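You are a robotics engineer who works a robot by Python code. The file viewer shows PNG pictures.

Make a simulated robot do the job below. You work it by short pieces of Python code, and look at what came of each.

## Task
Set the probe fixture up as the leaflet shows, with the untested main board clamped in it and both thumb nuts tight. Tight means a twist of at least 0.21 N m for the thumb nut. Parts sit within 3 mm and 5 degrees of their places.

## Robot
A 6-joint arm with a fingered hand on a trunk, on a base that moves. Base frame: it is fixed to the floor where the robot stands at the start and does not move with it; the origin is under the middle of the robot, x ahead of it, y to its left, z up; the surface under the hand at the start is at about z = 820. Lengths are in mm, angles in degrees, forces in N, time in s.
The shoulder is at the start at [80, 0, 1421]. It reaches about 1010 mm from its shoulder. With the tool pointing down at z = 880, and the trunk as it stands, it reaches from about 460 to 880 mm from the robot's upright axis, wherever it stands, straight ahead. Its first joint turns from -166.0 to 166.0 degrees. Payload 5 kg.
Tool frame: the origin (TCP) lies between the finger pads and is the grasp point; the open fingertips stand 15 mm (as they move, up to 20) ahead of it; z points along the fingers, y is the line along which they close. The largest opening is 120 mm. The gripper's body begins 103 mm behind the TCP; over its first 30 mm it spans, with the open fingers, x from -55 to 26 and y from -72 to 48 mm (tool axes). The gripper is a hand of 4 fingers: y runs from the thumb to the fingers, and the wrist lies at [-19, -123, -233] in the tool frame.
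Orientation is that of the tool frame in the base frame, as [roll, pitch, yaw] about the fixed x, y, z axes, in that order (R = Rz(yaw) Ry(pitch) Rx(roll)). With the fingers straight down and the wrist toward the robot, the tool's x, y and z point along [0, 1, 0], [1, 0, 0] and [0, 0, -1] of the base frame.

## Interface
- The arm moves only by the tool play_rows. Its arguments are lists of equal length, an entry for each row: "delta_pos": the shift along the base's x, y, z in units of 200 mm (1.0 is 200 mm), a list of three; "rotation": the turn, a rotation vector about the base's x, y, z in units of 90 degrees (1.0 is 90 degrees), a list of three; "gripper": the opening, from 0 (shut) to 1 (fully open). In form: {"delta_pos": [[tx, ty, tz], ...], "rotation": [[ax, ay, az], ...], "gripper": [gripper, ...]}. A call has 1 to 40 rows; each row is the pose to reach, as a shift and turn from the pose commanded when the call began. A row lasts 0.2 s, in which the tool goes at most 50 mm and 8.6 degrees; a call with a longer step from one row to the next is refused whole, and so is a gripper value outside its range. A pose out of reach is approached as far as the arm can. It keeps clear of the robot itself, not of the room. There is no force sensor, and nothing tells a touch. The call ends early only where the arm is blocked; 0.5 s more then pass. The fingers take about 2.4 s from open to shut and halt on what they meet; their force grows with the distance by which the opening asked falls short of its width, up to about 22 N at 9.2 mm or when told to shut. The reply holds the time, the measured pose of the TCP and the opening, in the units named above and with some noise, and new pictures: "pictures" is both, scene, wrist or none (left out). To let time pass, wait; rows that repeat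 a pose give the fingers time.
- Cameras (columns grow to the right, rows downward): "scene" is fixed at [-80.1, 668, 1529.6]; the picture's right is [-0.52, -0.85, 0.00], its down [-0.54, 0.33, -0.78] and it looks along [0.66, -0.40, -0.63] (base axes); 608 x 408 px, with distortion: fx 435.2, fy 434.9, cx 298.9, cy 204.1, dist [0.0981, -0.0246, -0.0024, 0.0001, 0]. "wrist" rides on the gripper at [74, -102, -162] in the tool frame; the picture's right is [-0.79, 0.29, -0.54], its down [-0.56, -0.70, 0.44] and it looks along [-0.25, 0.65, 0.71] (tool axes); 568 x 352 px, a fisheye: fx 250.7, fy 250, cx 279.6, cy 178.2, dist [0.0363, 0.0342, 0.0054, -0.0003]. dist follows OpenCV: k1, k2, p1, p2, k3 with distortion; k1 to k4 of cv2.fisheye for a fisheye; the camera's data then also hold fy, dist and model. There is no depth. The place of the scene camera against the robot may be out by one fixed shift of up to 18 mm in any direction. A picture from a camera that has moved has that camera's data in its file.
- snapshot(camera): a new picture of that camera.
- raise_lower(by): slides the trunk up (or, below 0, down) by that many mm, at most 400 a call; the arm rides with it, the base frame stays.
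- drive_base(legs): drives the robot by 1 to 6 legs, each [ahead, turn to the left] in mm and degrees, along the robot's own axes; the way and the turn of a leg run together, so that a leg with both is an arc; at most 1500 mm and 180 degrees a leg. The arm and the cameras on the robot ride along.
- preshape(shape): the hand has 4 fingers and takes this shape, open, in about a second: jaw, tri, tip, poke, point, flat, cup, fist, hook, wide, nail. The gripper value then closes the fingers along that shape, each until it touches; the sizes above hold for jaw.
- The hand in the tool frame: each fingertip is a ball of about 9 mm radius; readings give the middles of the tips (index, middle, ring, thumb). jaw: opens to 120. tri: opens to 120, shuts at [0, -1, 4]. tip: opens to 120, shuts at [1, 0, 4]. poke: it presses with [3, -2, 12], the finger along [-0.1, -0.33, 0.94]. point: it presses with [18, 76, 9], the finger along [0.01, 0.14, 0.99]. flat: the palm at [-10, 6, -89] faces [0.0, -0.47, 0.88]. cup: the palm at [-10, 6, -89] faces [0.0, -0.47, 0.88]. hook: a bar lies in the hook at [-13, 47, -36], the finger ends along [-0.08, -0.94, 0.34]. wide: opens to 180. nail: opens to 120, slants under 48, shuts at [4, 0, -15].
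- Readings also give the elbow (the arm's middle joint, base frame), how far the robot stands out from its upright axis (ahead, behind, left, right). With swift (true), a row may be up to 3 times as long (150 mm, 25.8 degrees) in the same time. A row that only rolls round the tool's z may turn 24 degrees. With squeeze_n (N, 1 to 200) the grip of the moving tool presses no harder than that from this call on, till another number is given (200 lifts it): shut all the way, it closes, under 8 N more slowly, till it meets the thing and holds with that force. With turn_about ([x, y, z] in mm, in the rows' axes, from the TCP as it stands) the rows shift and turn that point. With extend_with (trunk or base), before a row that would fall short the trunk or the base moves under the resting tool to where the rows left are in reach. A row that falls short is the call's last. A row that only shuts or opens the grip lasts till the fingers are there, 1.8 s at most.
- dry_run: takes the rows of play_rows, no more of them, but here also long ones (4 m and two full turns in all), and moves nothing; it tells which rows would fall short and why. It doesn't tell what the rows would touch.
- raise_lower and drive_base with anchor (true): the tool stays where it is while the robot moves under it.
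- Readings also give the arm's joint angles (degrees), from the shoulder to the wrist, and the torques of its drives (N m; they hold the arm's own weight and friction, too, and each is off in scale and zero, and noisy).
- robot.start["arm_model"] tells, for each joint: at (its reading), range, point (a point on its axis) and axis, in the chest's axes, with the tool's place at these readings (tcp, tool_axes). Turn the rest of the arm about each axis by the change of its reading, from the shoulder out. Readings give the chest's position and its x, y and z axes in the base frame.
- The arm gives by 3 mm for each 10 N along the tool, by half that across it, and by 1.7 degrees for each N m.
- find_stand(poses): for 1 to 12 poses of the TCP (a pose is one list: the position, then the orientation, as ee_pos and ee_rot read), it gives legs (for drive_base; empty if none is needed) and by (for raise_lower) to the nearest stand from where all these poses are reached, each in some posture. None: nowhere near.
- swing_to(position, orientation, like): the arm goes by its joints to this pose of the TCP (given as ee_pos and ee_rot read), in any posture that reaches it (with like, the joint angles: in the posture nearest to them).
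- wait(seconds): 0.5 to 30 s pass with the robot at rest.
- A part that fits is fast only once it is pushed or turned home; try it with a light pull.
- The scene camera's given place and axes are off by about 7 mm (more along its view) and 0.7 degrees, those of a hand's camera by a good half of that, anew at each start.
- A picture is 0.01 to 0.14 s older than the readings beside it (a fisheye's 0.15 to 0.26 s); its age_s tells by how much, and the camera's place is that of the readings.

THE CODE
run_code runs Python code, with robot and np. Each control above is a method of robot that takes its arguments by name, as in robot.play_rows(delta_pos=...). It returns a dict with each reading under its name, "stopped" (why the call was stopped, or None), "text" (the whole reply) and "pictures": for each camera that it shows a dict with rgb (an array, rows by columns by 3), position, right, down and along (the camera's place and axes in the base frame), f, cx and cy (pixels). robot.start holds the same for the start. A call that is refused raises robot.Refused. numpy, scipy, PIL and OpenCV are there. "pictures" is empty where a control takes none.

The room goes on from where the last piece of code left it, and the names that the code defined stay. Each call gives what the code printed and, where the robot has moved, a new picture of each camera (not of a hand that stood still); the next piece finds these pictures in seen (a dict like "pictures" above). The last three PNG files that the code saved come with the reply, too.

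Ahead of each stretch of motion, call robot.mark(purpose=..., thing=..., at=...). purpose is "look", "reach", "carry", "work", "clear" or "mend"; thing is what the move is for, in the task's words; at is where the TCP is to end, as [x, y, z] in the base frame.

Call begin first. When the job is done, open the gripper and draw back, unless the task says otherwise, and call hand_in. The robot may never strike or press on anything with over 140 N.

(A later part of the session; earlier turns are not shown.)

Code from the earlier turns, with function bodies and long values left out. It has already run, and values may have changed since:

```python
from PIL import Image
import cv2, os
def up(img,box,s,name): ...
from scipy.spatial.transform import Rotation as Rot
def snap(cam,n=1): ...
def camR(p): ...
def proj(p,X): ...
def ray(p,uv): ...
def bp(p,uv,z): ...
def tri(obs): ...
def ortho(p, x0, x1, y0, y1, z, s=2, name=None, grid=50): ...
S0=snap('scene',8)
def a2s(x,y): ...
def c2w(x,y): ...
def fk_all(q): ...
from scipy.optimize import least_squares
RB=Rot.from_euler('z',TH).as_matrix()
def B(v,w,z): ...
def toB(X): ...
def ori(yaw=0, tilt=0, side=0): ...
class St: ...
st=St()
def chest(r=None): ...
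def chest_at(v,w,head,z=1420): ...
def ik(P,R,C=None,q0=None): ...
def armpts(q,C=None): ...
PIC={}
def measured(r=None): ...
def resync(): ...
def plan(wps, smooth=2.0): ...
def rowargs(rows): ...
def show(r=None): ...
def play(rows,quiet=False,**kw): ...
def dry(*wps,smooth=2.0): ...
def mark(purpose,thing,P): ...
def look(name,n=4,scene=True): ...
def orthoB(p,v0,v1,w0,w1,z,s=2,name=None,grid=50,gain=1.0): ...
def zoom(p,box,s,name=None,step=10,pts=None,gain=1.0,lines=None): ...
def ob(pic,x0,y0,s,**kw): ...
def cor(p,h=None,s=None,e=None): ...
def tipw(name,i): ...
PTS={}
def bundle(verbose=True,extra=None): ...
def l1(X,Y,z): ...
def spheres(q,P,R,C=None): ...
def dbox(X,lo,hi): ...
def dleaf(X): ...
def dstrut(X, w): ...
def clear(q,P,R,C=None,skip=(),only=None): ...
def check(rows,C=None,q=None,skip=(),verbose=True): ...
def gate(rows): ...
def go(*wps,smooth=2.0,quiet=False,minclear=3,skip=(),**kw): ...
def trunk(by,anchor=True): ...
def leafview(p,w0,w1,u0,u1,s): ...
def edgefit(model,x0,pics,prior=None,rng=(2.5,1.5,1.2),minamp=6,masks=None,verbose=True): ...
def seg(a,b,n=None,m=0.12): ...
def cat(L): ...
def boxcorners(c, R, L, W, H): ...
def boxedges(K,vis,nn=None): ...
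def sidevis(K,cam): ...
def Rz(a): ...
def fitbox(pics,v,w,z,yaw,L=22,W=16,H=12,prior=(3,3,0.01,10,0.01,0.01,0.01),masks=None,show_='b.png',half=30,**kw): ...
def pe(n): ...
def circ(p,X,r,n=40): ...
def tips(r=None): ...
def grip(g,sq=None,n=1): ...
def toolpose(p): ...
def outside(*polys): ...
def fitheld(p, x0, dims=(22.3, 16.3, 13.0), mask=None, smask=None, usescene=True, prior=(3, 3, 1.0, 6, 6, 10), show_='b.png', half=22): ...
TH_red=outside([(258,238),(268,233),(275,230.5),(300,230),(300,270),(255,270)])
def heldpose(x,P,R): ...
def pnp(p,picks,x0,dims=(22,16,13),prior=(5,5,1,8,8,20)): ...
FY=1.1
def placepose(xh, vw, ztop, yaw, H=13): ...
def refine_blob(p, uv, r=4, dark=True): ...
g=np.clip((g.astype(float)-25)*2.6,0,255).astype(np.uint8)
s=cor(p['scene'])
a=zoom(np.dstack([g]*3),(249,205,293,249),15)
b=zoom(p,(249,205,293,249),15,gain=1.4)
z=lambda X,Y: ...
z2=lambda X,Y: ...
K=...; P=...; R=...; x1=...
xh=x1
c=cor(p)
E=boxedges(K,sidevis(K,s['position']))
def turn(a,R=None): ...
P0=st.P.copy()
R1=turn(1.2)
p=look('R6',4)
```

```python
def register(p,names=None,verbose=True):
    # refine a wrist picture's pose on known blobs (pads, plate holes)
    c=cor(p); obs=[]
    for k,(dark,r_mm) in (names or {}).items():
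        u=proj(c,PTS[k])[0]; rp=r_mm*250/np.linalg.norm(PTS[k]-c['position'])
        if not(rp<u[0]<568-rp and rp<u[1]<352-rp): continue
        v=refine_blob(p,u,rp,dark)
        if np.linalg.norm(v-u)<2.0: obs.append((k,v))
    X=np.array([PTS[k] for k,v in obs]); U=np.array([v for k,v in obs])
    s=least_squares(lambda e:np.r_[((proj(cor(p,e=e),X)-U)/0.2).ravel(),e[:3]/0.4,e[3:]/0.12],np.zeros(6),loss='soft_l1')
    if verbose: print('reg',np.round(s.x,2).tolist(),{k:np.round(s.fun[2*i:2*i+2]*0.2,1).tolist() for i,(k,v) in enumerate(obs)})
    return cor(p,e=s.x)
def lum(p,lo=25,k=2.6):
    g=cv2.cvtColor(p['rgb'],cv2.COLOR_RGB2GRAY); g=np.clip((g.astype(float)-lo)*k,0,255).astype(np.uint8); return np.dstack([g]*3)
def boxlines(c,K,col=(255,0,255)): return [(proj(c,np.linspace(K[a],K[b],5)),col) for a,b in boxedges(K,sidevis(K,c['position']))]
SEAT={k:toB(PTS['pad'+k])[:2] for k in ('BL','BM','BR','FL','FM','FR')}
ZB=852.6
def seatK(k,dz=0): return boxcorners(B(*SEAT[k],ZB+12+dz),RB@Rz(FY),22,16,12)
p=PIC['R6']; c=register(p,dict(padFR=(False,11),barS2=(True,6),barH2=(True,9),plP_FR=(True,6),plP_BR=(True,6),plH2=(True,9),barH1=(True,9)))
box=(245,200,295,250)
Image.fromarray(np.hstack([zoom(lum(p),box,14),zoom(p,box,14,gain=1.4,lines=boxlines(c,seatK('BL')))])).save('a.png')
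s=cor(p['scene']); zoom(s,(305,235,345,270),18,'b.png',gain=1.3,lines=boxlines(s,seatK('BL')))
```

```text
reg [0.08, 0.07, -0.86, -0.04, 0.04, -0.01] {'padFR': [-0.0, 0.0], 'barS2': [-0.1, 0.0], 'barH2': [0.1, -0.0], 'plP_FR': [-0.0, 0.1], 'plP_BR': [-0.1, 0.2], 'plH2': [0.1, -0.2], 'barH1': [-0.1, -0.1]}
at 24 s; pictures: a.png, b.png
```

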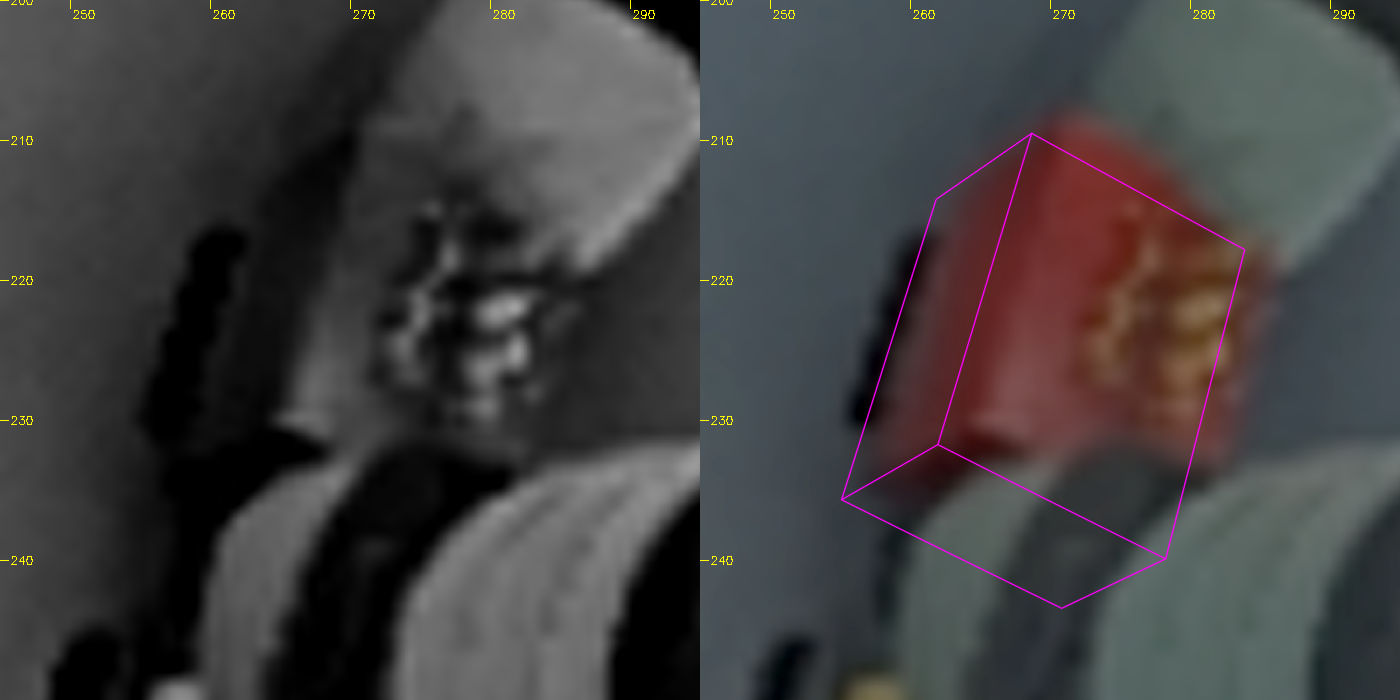

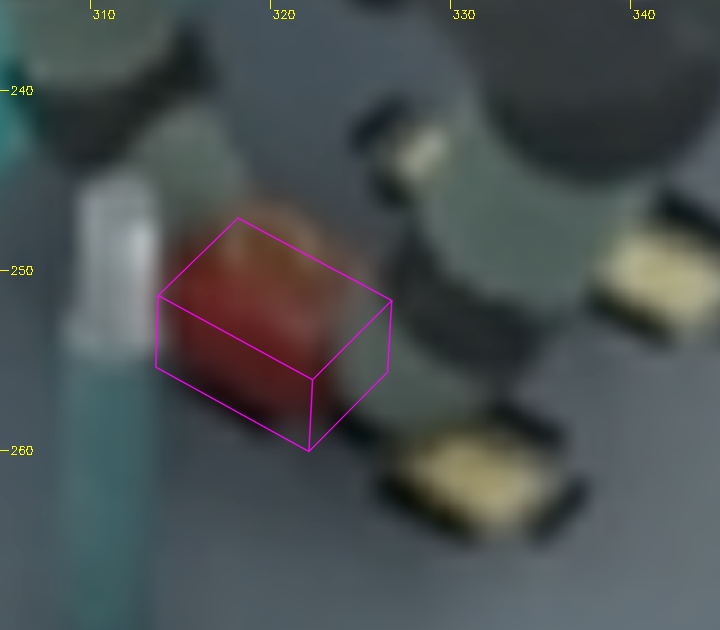

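```python
def wallK(k,a,b,t,h,la,lb):
    Rf=RB@Rz(FY); c=B(*SEAT[k],ZB+h); out=[]
    for sgn in (1,-1):
        out.append(boxcorners(c+Rf@[sgn*(a+t/2),0,0],Rf,t,lb,h)); out.append(boxcorners(c+Rf@[0,sgn*(b+t/2),0],Rf,la,t,h))
    return out
def silh(c,K):
    vis=sidevis(K,c['position']); top=[(i,(i+1)%4) for i in range(4) if not vis[i]]; bot=[(4+i,4+(i+1)%4) for i in range(4) if vis[i]]
    return top+bot
r5=pe('R5'); v2=pe('V2')
jobs=[(r5,['FL']),(r5,['FR']),(v2,['FL','BL','BR','FR'])]
def wmodel(x):
    out=[]
    for c,ks in jobs:
        L=[]
        for k in ks:
            for K,K0 in zip(wallK(k,*x),wallK(k,11.7,8.7,1.3,3,13,9.5)):
                for a,b in silh(c,K0):
                    if np.linalg.norm(K0[a]-K0[b])>5: L.append(seg(K[a],K[b],6))
        out.append(cat(L))
    return out
xw=edgefit(wmodel,[11.7,8.7,1.3,3,13,9.5],[j[0] for j in jobs],[1,1,1,2,.01,.01],rng=(1.0,0.8))
box=(240,205,290,275)
L=[l for k in('FL','BL') for K in wallK(k,*xw) for l in boxlines(c,K,(255,255,0))]
Image.fromarray(np.hstack([zoom(lum(p,5,3),box,14),zoom(p,box,14,gain=1.5,lines=L+boxlines(c,seatK('BL',xw[3])))])).save('a.png')
```

```text
fit [11.74, 8.76, 1.09, 3.78, 13.0, 9.5] n [39, 40, 192] mad px 0.08
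at 24 s; pictures: a.png
```

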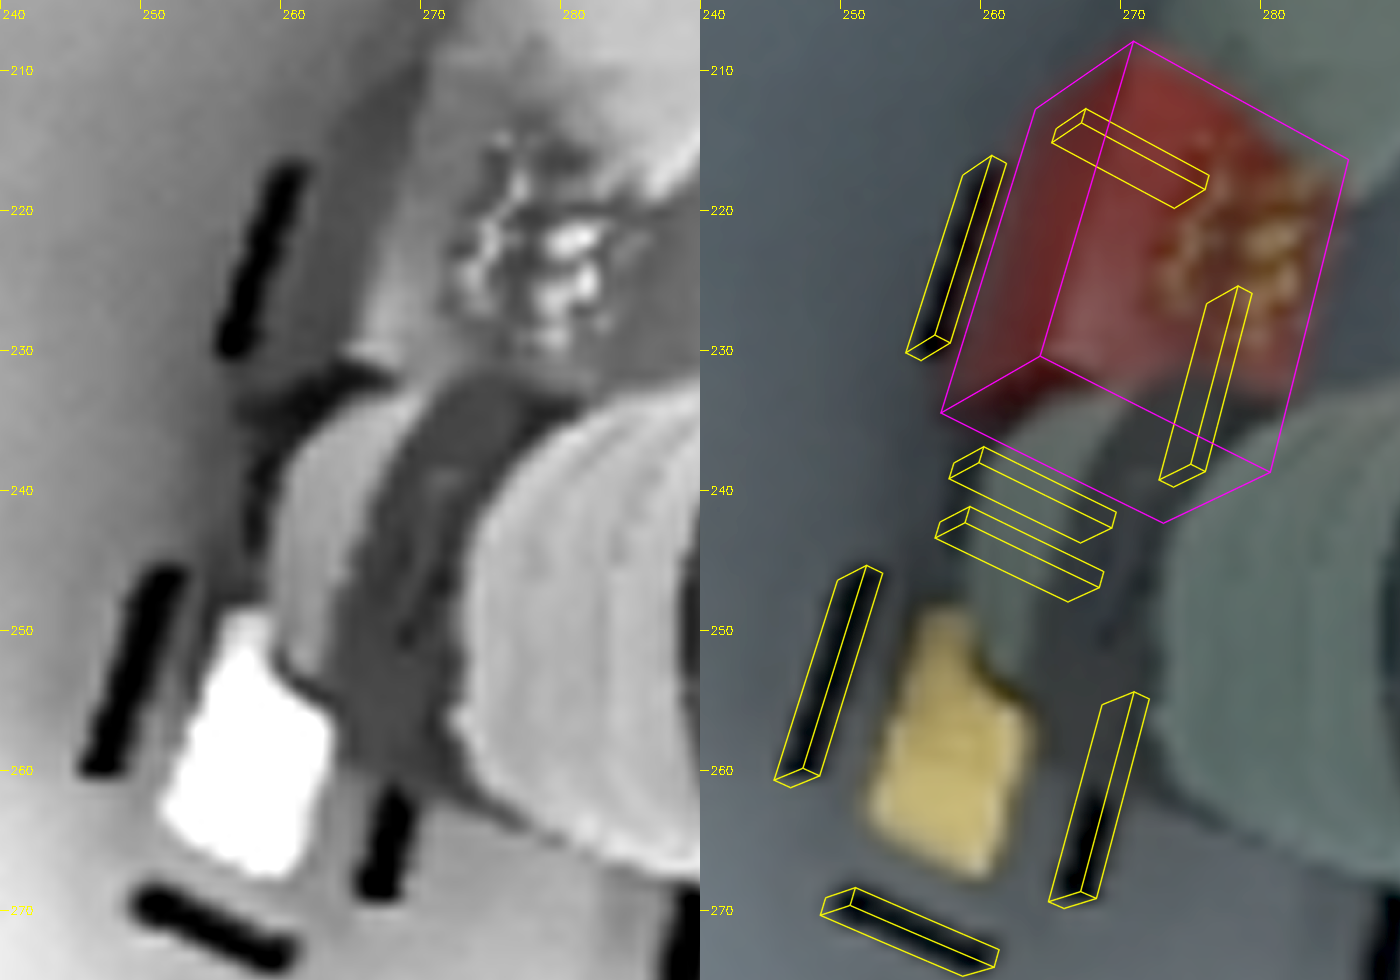

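```python
mark('work','red probe block',st.P)
P0=st.P.copy()
rows=[(P0+B(a,b,dz),st.R.copy(),0.0) for a,b,dz in [(0,0.8,1.5),(-0.8,1.0,1.5),(-1.2,0,1.5),(-0.8,-0.9,1.5),(0.3,-1.0,1.5),(0.9,0,1.5),(0.4,0.7,1.2),(-0.2,0.3,0.6)]]
play(rows); tips(); print(st.r['joint torques'])
def seatview(name,k,dz=0,reg=None,box=(240,198,300,260)):
    p=look(name,4); c=register(p,reg or REG,verbose=False)
    Image.fromarray(np.hstack([zoom(lum(p,5,3),box,11),zoom(p,box,11,gain=1.5,lines=boxlines(c,seatK(k,dz)))])).save('a.png'); return p,c
REG=dict(padFR=(False,11),barS2=(True,6),barH2=(True,9),plP_FR=(True,6),plP_BR=(True,6),plH2=(True,9),barH1=(True,9))
p,c=seatview('R7','BL')
```

```text
t 25.6 bench [501.8 108.8 870.4] err [ 0.6 -0.3  2.7] [ 0.   0.1 -0.2] w 18.1 q [-42.3, -7.1, 0.0, 97.3, -18.3, -57.5, 31.6] stopped None
tips [ 0.9 18.2  5.1] [  0.6 -16.6   3.7] mid [0.8 0.8 4.4] gap 16.8 width 18.1
[0.31, 7.49, 0.77, 7.83, 0.2, 0.87, -0.05]
at 26 s; pictures: scene, wrist, a.png
```

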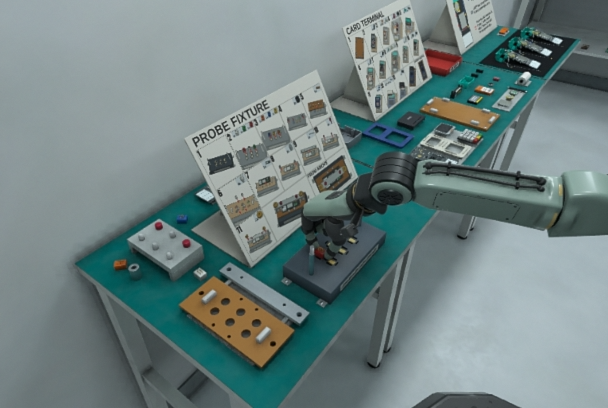

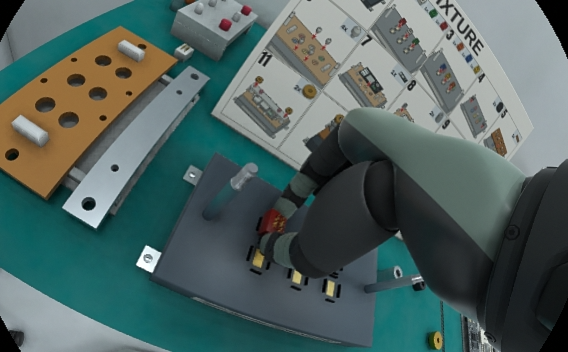

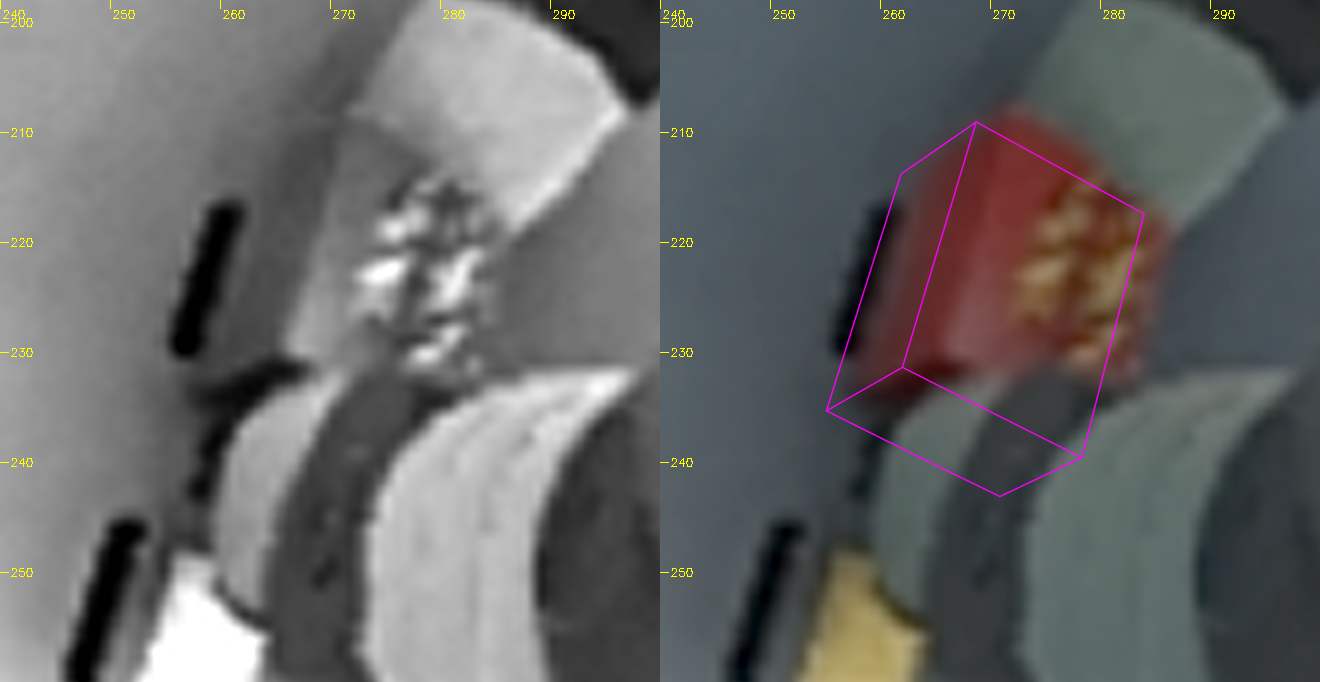

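```python
mark('clear','red probe block',st.P+[0,0,8])
P1=st.P+B(0.3,0.8,2.6)
play([(P1,st.R.copy(),0.0),(P1,st.R.copy(),0.24),(P1+[0,0,1],st.R.copy(),0.26),(P1+[0,0,4],st.R.copy(),0.26)]); tips()
p,c=seatview('R8','BL')
s=cor(p['scene']); zoom(s,(305,235,345,270),18,'b.png',gain=1.3,lines=boxlines(s,seatK('BL')))
```

```text
t 27.7 bench [502.1 108.7 874.5] err [ 0.6 -1.2  0.2] [ 0.   0.2 -0.2] w 29.3 q [-42.6, -7.2, 0.0, 98.1, -18.3, -58.4, 31.5] stopped None
tips [ 0.7 25.   4.9] [  0.9 -25.3   3.5] mid [ 0.8 -0.2  4.2] gap 32.3 width 29.3
at 28 s; pictures: scene, wrist, a.png, b.png
```

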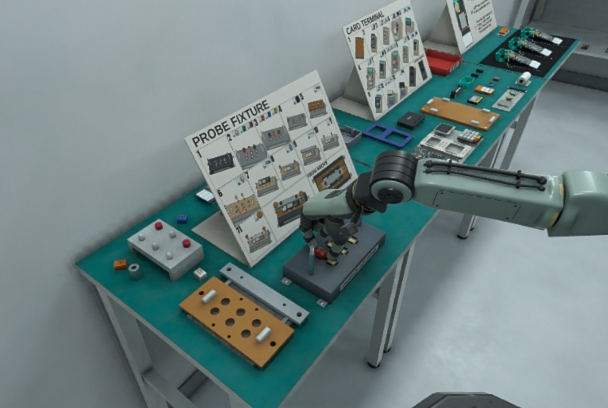

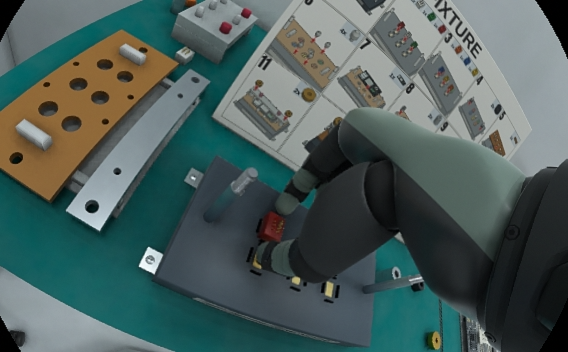

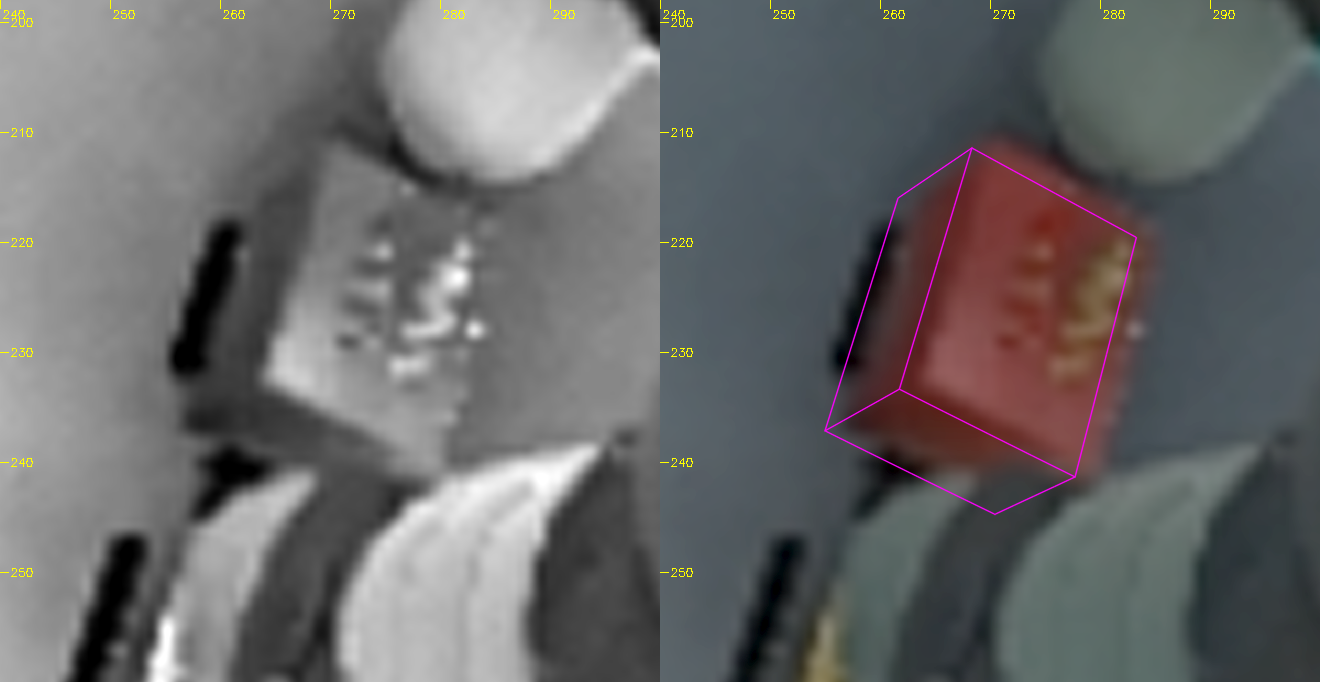

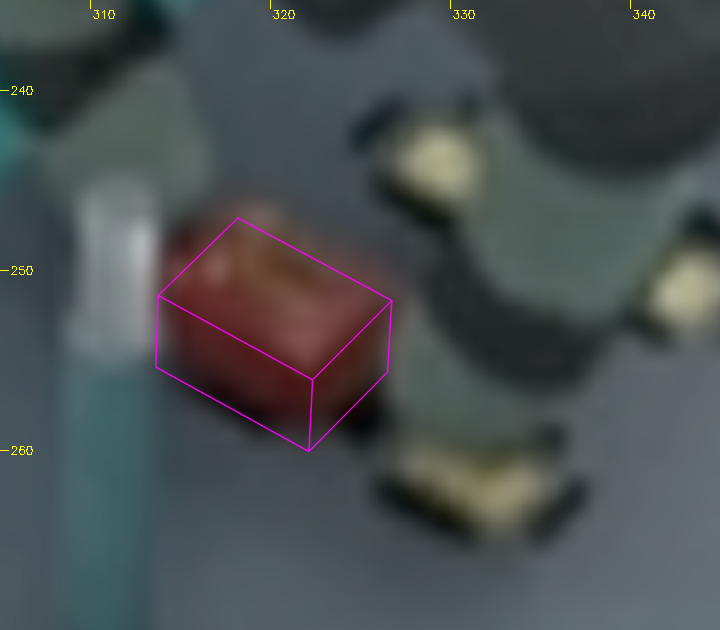

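```python
z=lambda X,Y:(240+X/11,198+Y/11)
picks={0:z(325,138),3:z(262,378),2:z(447,472),7:z(183,425),1:z(507,232)}
idx=list(picks); uv=np.array([picks[i] for i in idx])
for zz in (0,1,2,3,4):
    def f(x): return ((proj(c,boxcorners(B(x[0],x[1],ZB+12+zz),RB@Rz(x[2]),22,16,12)[idx])-uv)).ravel()
    r=least_squares(f,[*SEAT['BL'],FY]); print(zz,r.x-[*SEAT['BL'],FY],np.round(r.fun,1))
def f(x): return np.r_[((proj(c,boxcorners(B(x[0],x[1],ZB+15),RB@Rz(x[2])@Rot.from_rotvec(np.radians([x[3],x[4],0])).as_matrix(),22,16,12)[idx])-uv)).ravel()]
r=least_squares(f,[*SEAT['BL'],FY,0,0]); print(r.x-[*SEAT['BL'],FY,0,0],r.fun)
s=cor(snap('scene',12))
Image.fromarray(np.hstack([zoom(s,(308,240,332,264),20,gain=1.5,lines=boxlines(s,seatK('BL',dz))) for dz in (0,3)]+[zoom(lum(s,10,2.5),(308,240,332,264),20)])).save('b.png')
Image.fromarray(leafview(PIC['R5'],-130,130,170,285,5.5)).save('a.png')
```

```text
0 [ 1.6 -1.7  0.2] [ 0.8  0.4  0.2  0.3 -0.8 -0.3  0.6 -0.1 -0.9 -0.2]
1 [ 1.  -1.3  0.2] [ 0.8  0.3  0.2  0.4 -0.7 -0.3  0.5 -0.1 -0.8 -0.2]
2 [ 0.4 -0.8  0.2] [ 0.8  0.2  0.1  0.4 -0.7 -0.2  0.4 -0.  -0.7 -0.3]
3 [-0.2 -0.4  0.2] [ 0.8  0.1  0.1  0.4 -0.6 -0.1  0.3 -0.  -0.6 -0.3]
4 [-0.7  0.   0.1] [ 0.8 -0.1  0.   0.4 -0.6 -0.1  0.2  0.  -0.6 -0.4]
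[-0.1 -0.4 -0.8 -1.9  1.7] [ 0.7  0.2 -0.1  0.1 -0.5 -0.3  0.5  0.2 -0.6 -0.1]
at 28 s; pictures: b.png, a.png
```

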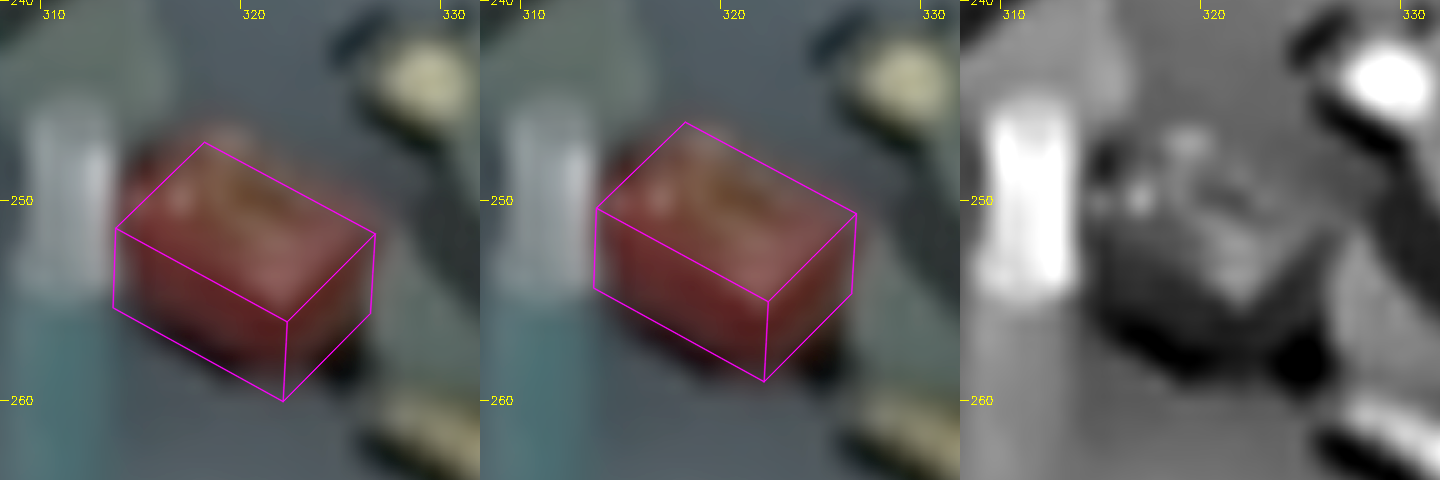

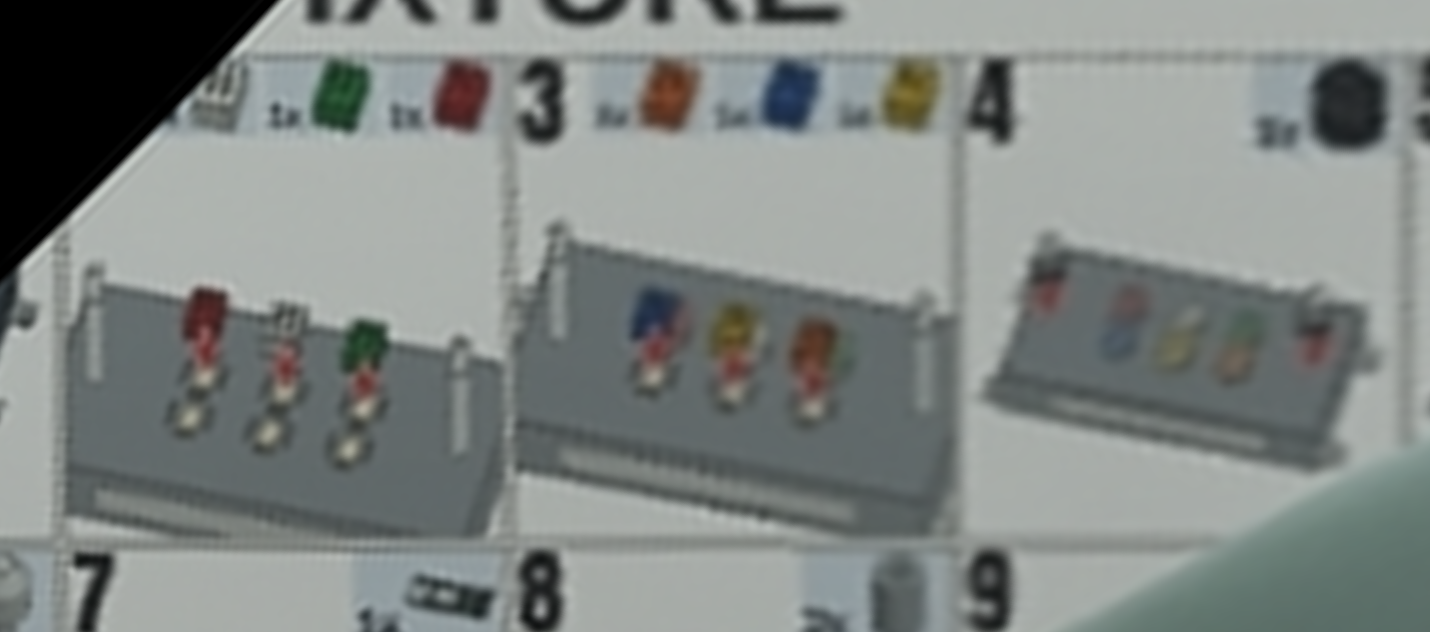

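```python
Rp=ori(FY); Pc=B(*SEAT['BL'],0)-Rp@np.array([1.0,-0.5,0])
mark('work','red probe block',Pc+[0,0,878])
go(dict(P=Pc+[0,0,892],R=Rp,g=0.24,v=9),dict(P=Pc+[0,0,892],g=0.0,n=2),smooth=1.2,skip=('base',)); tips()
go(dict(P=Pc+[0,0,880],v=5),smooth=1,skip=('base',)); tips(); print(st.r['joint torques'])
go(dict(P=Pc+[0,0,873],v=3),smooth=1,skip=('base',)); tips(); print(st.r['joint torques'])
p,c=seatview('R9','BL')
s=cor(p['scene']); zoom(s,(300,230,345,270),18,'b.png',gain=1.3,lines=boxlines(s,seatK('BL')))
```

```text
rows 6 ik err 0.0 joint margin 45.8 max dq 3.5 q end [-40.6  -7.3   0.  101.2 -13.5 -59.2  22.8] 
  near: {'postL': (34.3, 23, 0)}
t 30.9 bench [504.5 109.5 892.5] err [ 0.1 -0.5  0.5] [-0.1 -0.  -0.1] w 0.0 q [-40.6, -7.4, 0.0, 101.3, -13.6, -59.4, 22.9] stopped None
tips [3.3 6.5 5.2] [-0.5 -7.4  2.9] mid [ 1.4 -0.5  4. ] gap -3.4 width 0.0
rows 4 ik err 0.0 joint margin 46.2 max dq 0.7 q end [-40.6  -7.2   0.   99.1 -13.8 -57.3  23.4] 
  near: {}
t 32.0 bench [504.2 110.5 885.3] err [-0.1  0.5  5.3] [ 0.1 -0.1 -0.2] w 0.0 q [-40.6, -7.2, 0.0, 99.8, -13.8, -57.9, 23.4] stopped None
tips [3.3 6.5 5.2] [-0.5 -7.4  2.9] mid [ 1.4 -0.5  4. ] gap -3.4 width 0.0
[1.91, 5.26, 0.76, 5.49, -0.31, 0.44, -0.24]
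rows 4 ik err 0.0 joint margin 48.4 max dq 0.5 q end [-40.6  -7.    0.   97.5 -14.  -56.   23.7] 
  near: {}
t 33.0 bench [504.6 110.8 884.9] err [ 0.3  0.8 11.9] [ 0.2 -0.3 -0.3] w 0.0 q [-40.6, -7.1, 0.0, 99.5, -13.8, -57.5, 23.5] stopped None
tips [3.3 6.  4.1] [-0.7 -7.2  2.6] mid [ 1.3 -0.6  3.3] gap -4.1 width 0.0
[1.24, 1.62, 0.72, -0.69, -0.15, -0.42, -0.26]
at 33 s; pictures: scene, wrist, a.png, b.png
```

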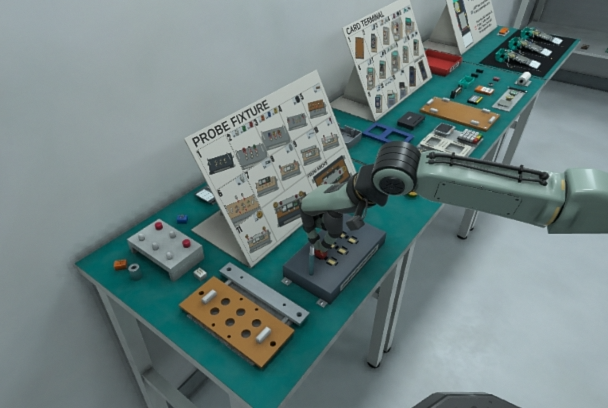

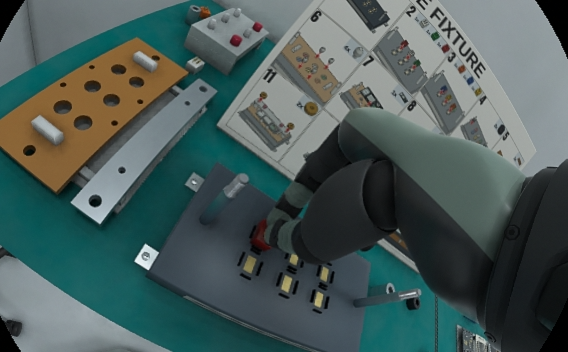

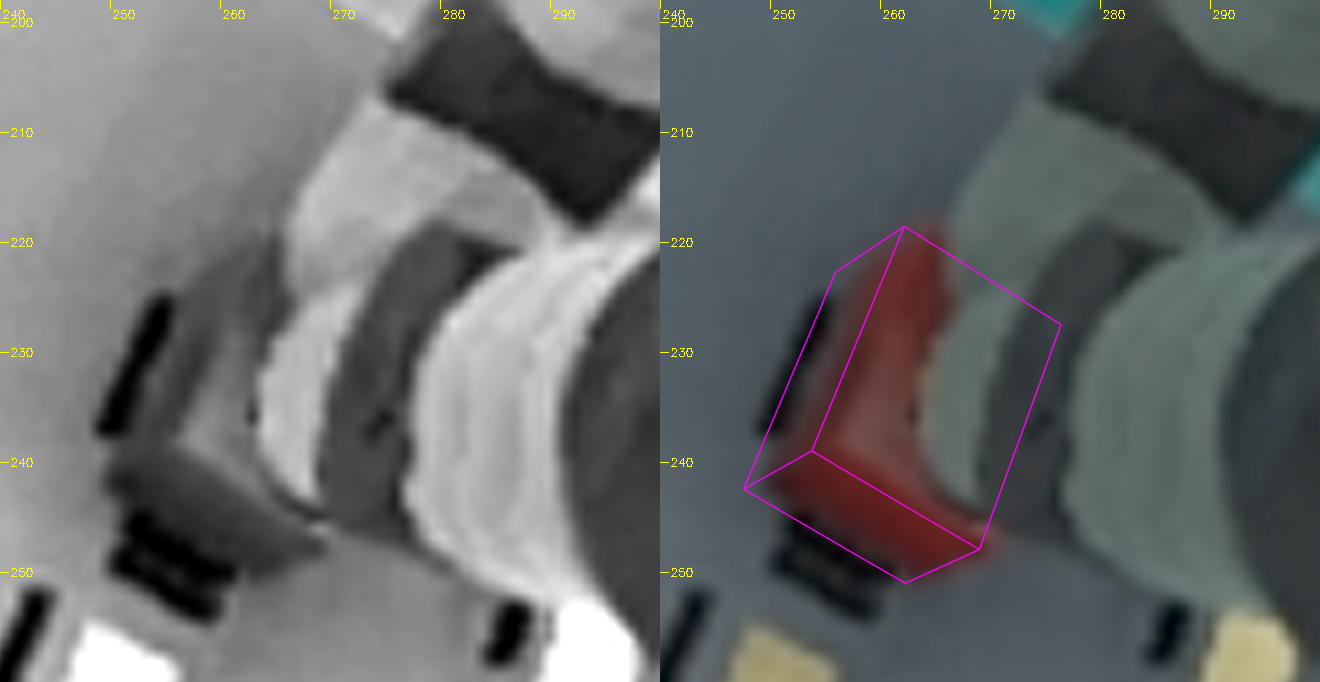

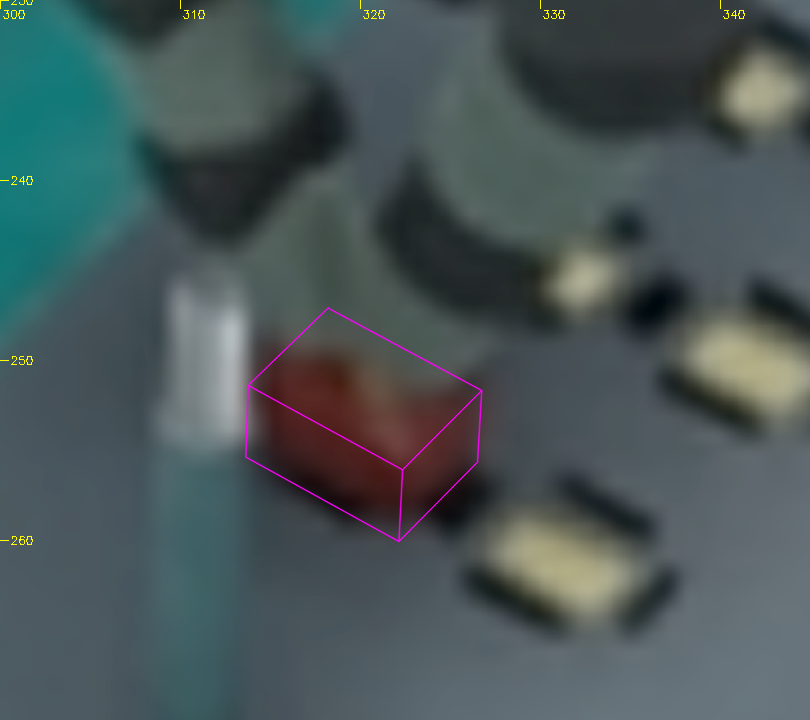

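```python
mark('clear','red probe block',st.P+[0,0,40])
go(dict(P=st.P+B(0,-6,40),g=0.28,v=15),smooth=1.5,skip=('base',)); tips()
p=look('R10',6); c=register(p,dict(REG,padFL=(False,11),padFM=(False,11)))
u=proj(c,seatK('BL')).mean(0).round(); box=(u[0]-24,u[1]-22,u[0]+24,u[1]+26)
Image.fromarray(np.hstack([zoom(lum(p,5,2.5),box,14),zoom(p,box,14,gain=1.5,lines=boxlines(c,seatK('BL')))])).save('a.png'); print(box)
q=PIC['R3']
Image.fromarray(np.hstack([zoom(q,(20,45,70,95),14,gain=1.3),zoom(q,(123,217,173,267),14,gain=1.8)])).save('b.png')
```

```text
rows 5 ik err 0.0 joint margin 42.5 max dq 2.3 q end [-39.7  -7.5   0.  104.5 -12.5 -62.2  20.9] 
  near: {}
t 34.5 bench [503.8 103.1 914. ] err [-0.6 -0.8  1. ] [-0.1 -0.  -0.1] w 26.5 q [-39.6, -7.7, 0.0, 105.1, -12.5, -62.6, 20.9] stopped None
tips [ 1.3 24.1  4.8] [  0.3 -24.2   3.3] mid [ 0.8 -0.   4. ] gap 30.3 width 26.5
reg [0.27, 1.34, -1.03, 0.03, 0.06, -0.01] {'barS2': [-0.0, -0.0], 'barH2': [0.1, -0.1], 'plP_FR': [0.0, 0.1], 'plP_BR': [-0.1, 0.1], 'plH2': [0.2, -0.2], 'barH1': [-0.2, 0.0]}
(np.float64(219.0), np.float64(216.0), np.float64(267.0), np.float64(264.0))
at 35 s; pictures: scene, wrist, a.png, b.png
```

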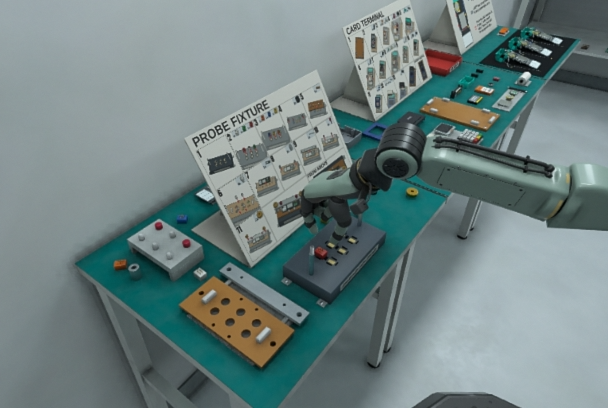

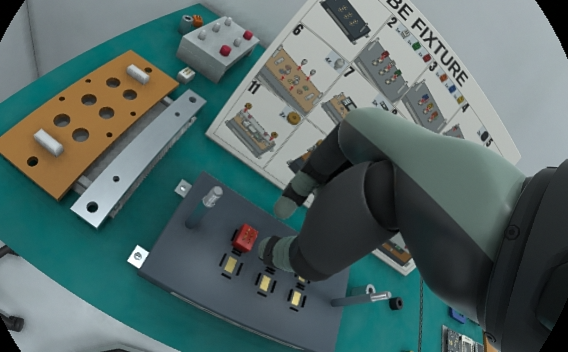

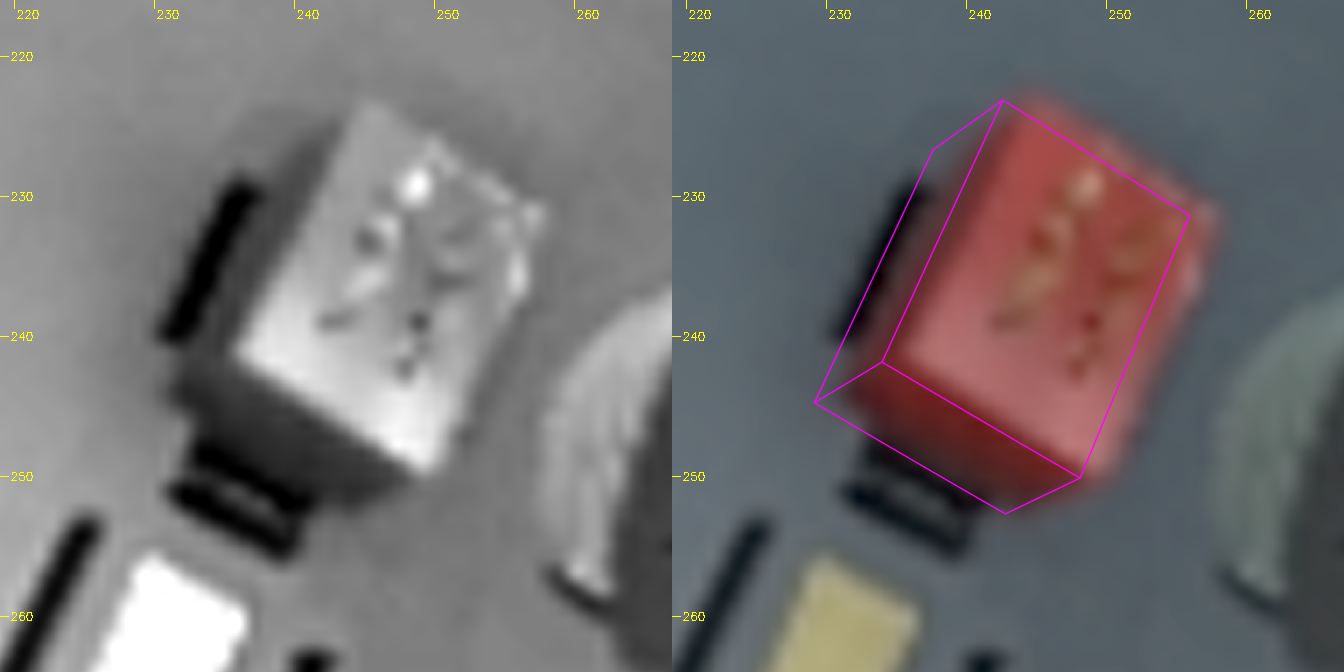

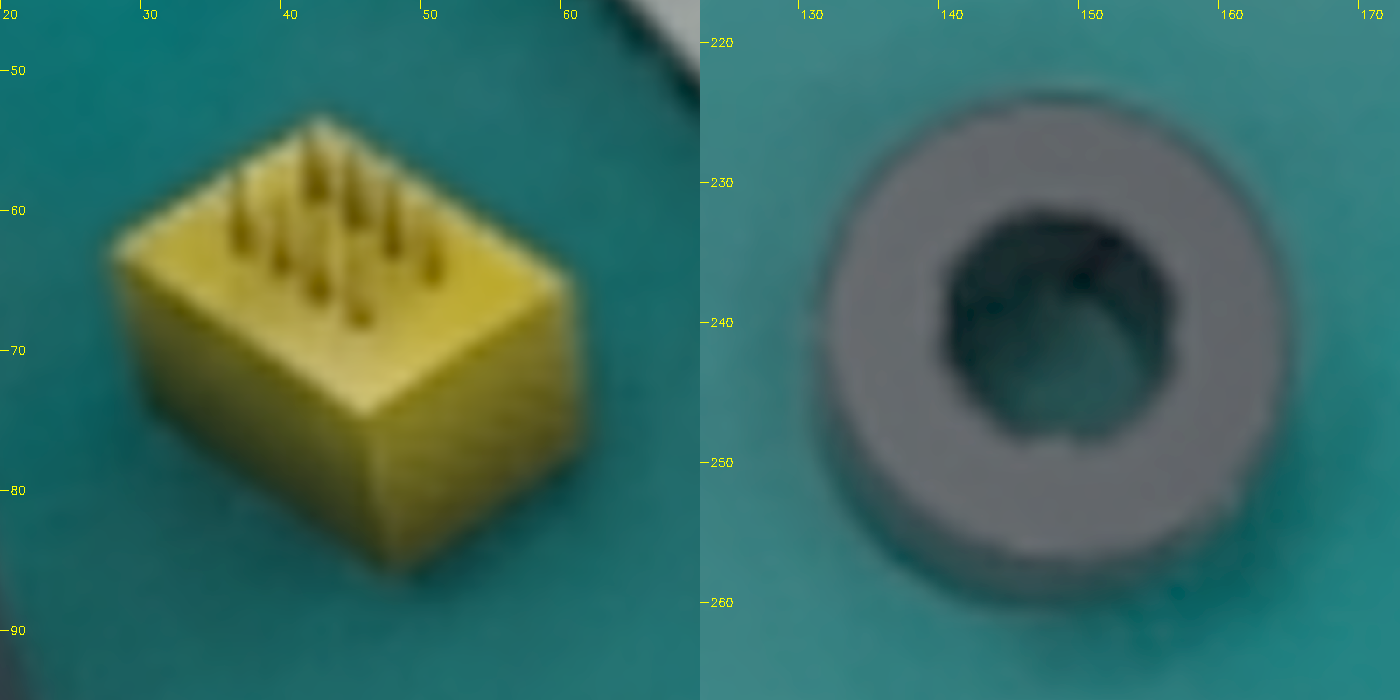

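```python
Sc=cor(S0)
print('leaf2 BL',toB(bp(Sc,(374.7,121),822)),'BR',toB(bp(Sc,(432,77),822)),'foot BL',toB(bp(Sc,(328.5,106),822)))
print('leaf2 TL',toB(bp(Sc,(342,27),1084)))
for u in [(373.5,366),(385.5,350),(462,237),(497,187)]: print('foot',toB(bp(Sc,u,0)))
orthoB(pe('W0'),600,960,-700,-150,835,2.4,'a.png',gain=1.3)
zoom(S0,(60,240,420,408),4,'b.png',gain=1.6)
c=pe('R1'); zoom(c,(295,105,335,145),14,'c.png',gain=1.5)
# where may the base stand?
res=[]
for w in (-700,-500,-350,-200,0,150,300,500):
    for v in (1000,):
        e=Rot.from_matrix(ori(0)).as_euler('xyz',degrees=True)
        r=robot.find_stand(poses=[list(B(v,w,860))+list(e)]); legs=r.get('legs')
        if legs is not None:
            x,y,h=st.r['robot x, y, heading']
            for a,t in legs: x+=a*np.cos(np.radians(h+t/2)); y+=a*np.sin(np.radians(h+t/2)); h+=t
            print(v,w,'->',toB([x,y,0])[:2],round(h-20,1),r.get('by'))
        else: print(v,w,None)
```

```text
leaf2 BL [ 741.7 -510.4  822. ] BR [ 748.1 -934.9  822. ] foot BL [ 921.  -502.2  822. ]
leaf2 TL [ 893.7 -511.9 1084. ]
foot [ 473.5 -230.2    0. ]
foot [ 471.8 -317.     0. ]
foot [  494.7 -1107.8     0. ]
foot [  508.6 -1620.8     0. ]
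1000 -700 -> [ 310.7 -672.7] -20.2 -100.0
1000 -500 -> [ 240.3 -646.8] -20.2 -300.0
1000 -350 -> [ 310.7 -672.7] -20.2 -400.0
1000 -200 -> [262.1  64.5] -20.2 -400.0
1000 0 -> [262.1  64.5] -20.2 -200.0
1000 150 -> [262.1  64.5] -20.2 -200.0
1000 300 -> [262.1  64.5] -20.2 -400.0
1000 500 -> [262.1  64.5] -5.2 -400.0
at 35 s; pictures: scene, wrist, a.png, b.png, c.png
```

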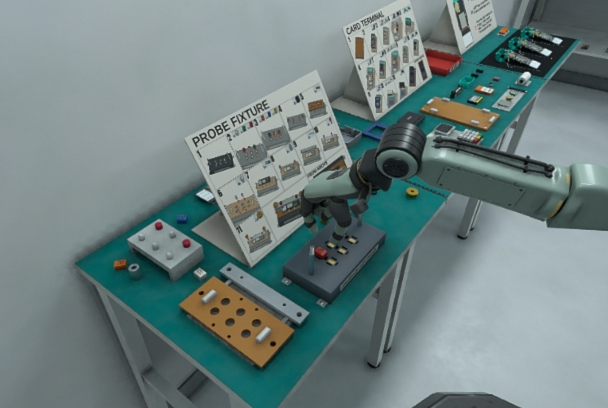

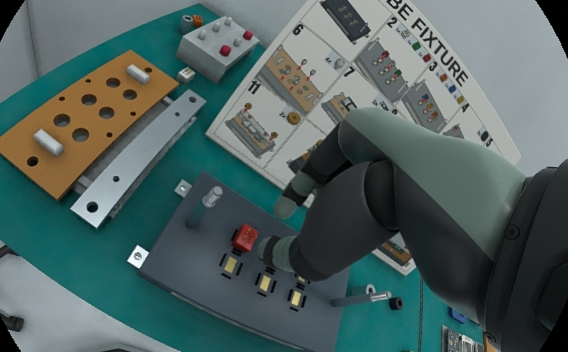

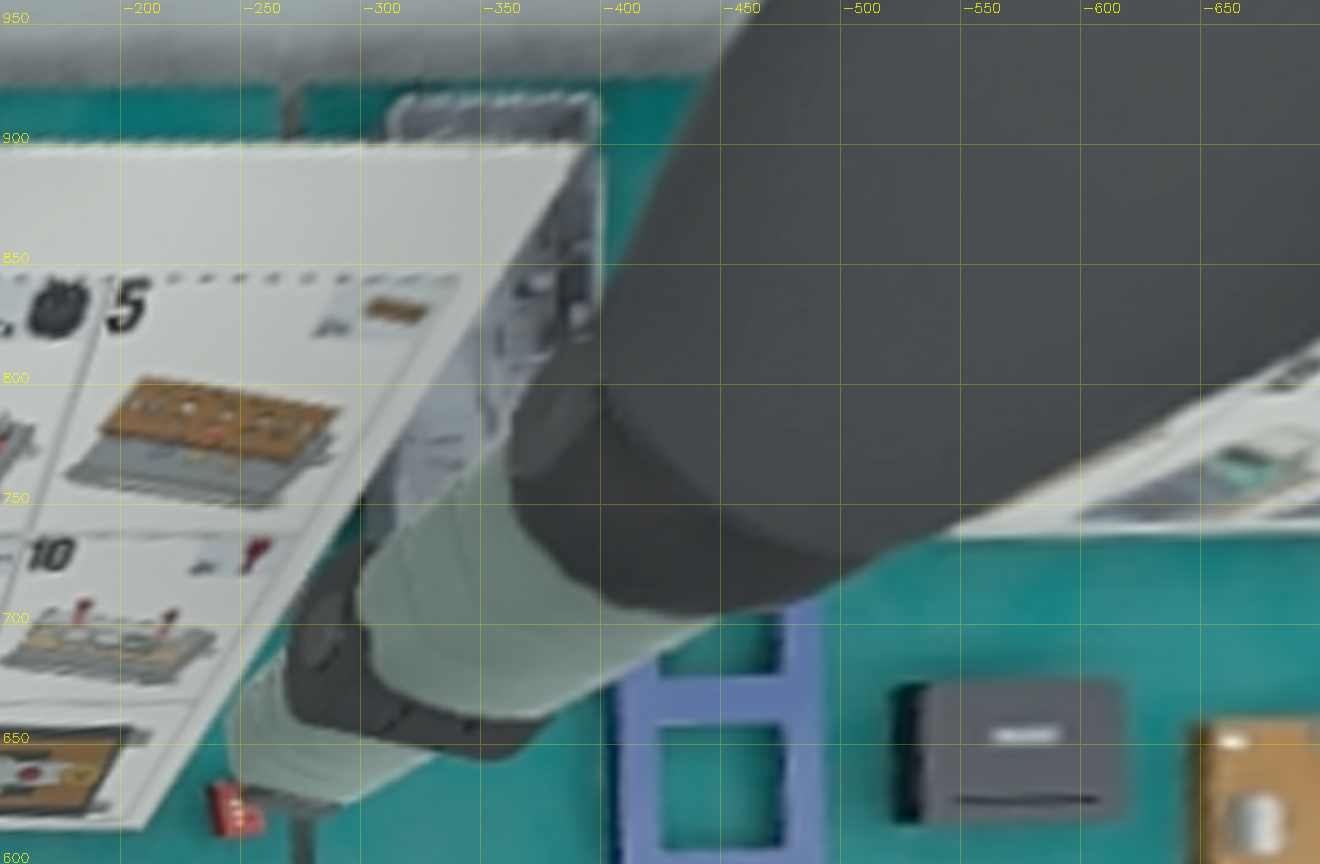

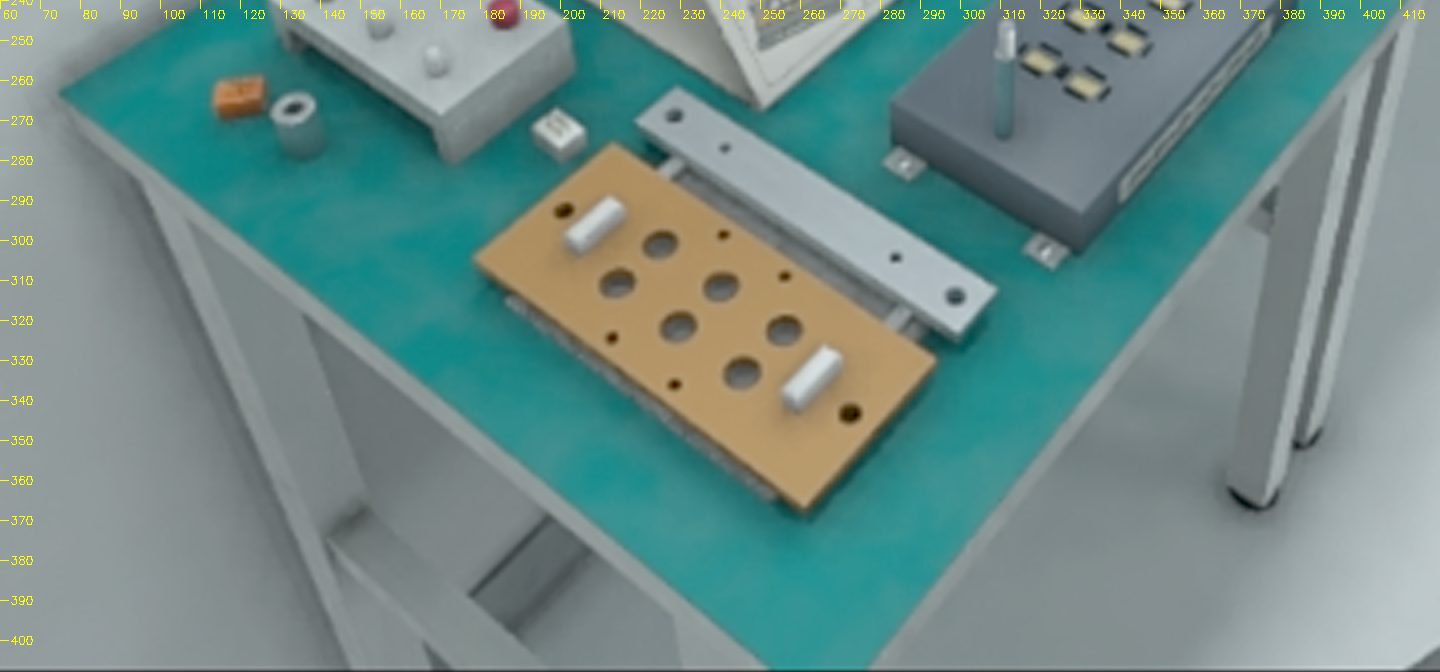

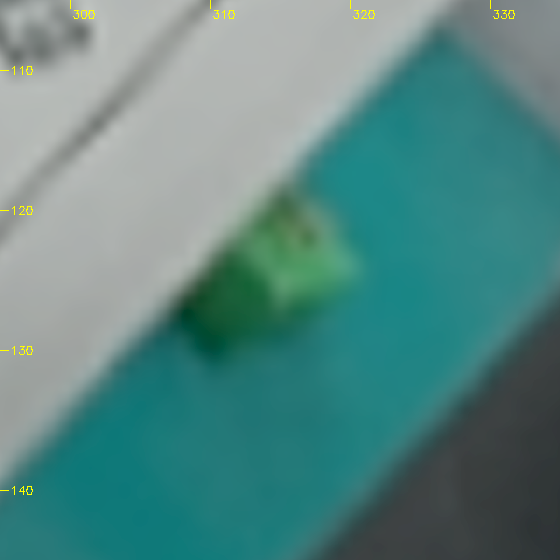

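```python
ims=[]
for n in ('L1','L1t','R1','R2','R3','R4'):
    c=cor(PIC[n]); u=proj(c,B(846,-232,828))[0].round(); ims.append(zoom(c,(u[0]-12,u[1]-12,u[0]+12,u[1]+12),20,gain=1.4,pts=proj(c,B(846,-232,832.5))))
Image.fromarray(np.vstack([np.hstack(ims[:3]),np.hstack(ims[3:])])).save('a.png')
Image.fromarray(np.hstack([orthoB(cor(PIC[n]),815,875,-262,-202,832.5,8,grid=10,gain=1.4) for n in('L1','L1t','R3')])).save('b.png')
c=pe('V2')
for zz in (100,150,200,250): print(zz,[ (bp(c,u,zz)[:2]).round().tolist() for u in [(8,327),(61,318),(105,335),(122,351)]])
```

```text
100 [[41.0, 301.0], [199.0, 216.0], [279.0, 75.0], [285.0, -6.0]]
150 [[58.0, 291.0], [209.0, 211.0], [284.0, 77.0], [290.0, -1.0]]
200 [[76.0, 282.0], [219.0, 206.0], [290.0, 78.0], [296.0, 5.0]]
250 [[93.0, 273.0], [229.0, 200.0], [296.0, 80.0], [302.0, 10.0]]
at 35 s; pictures: a.png, b.png
```

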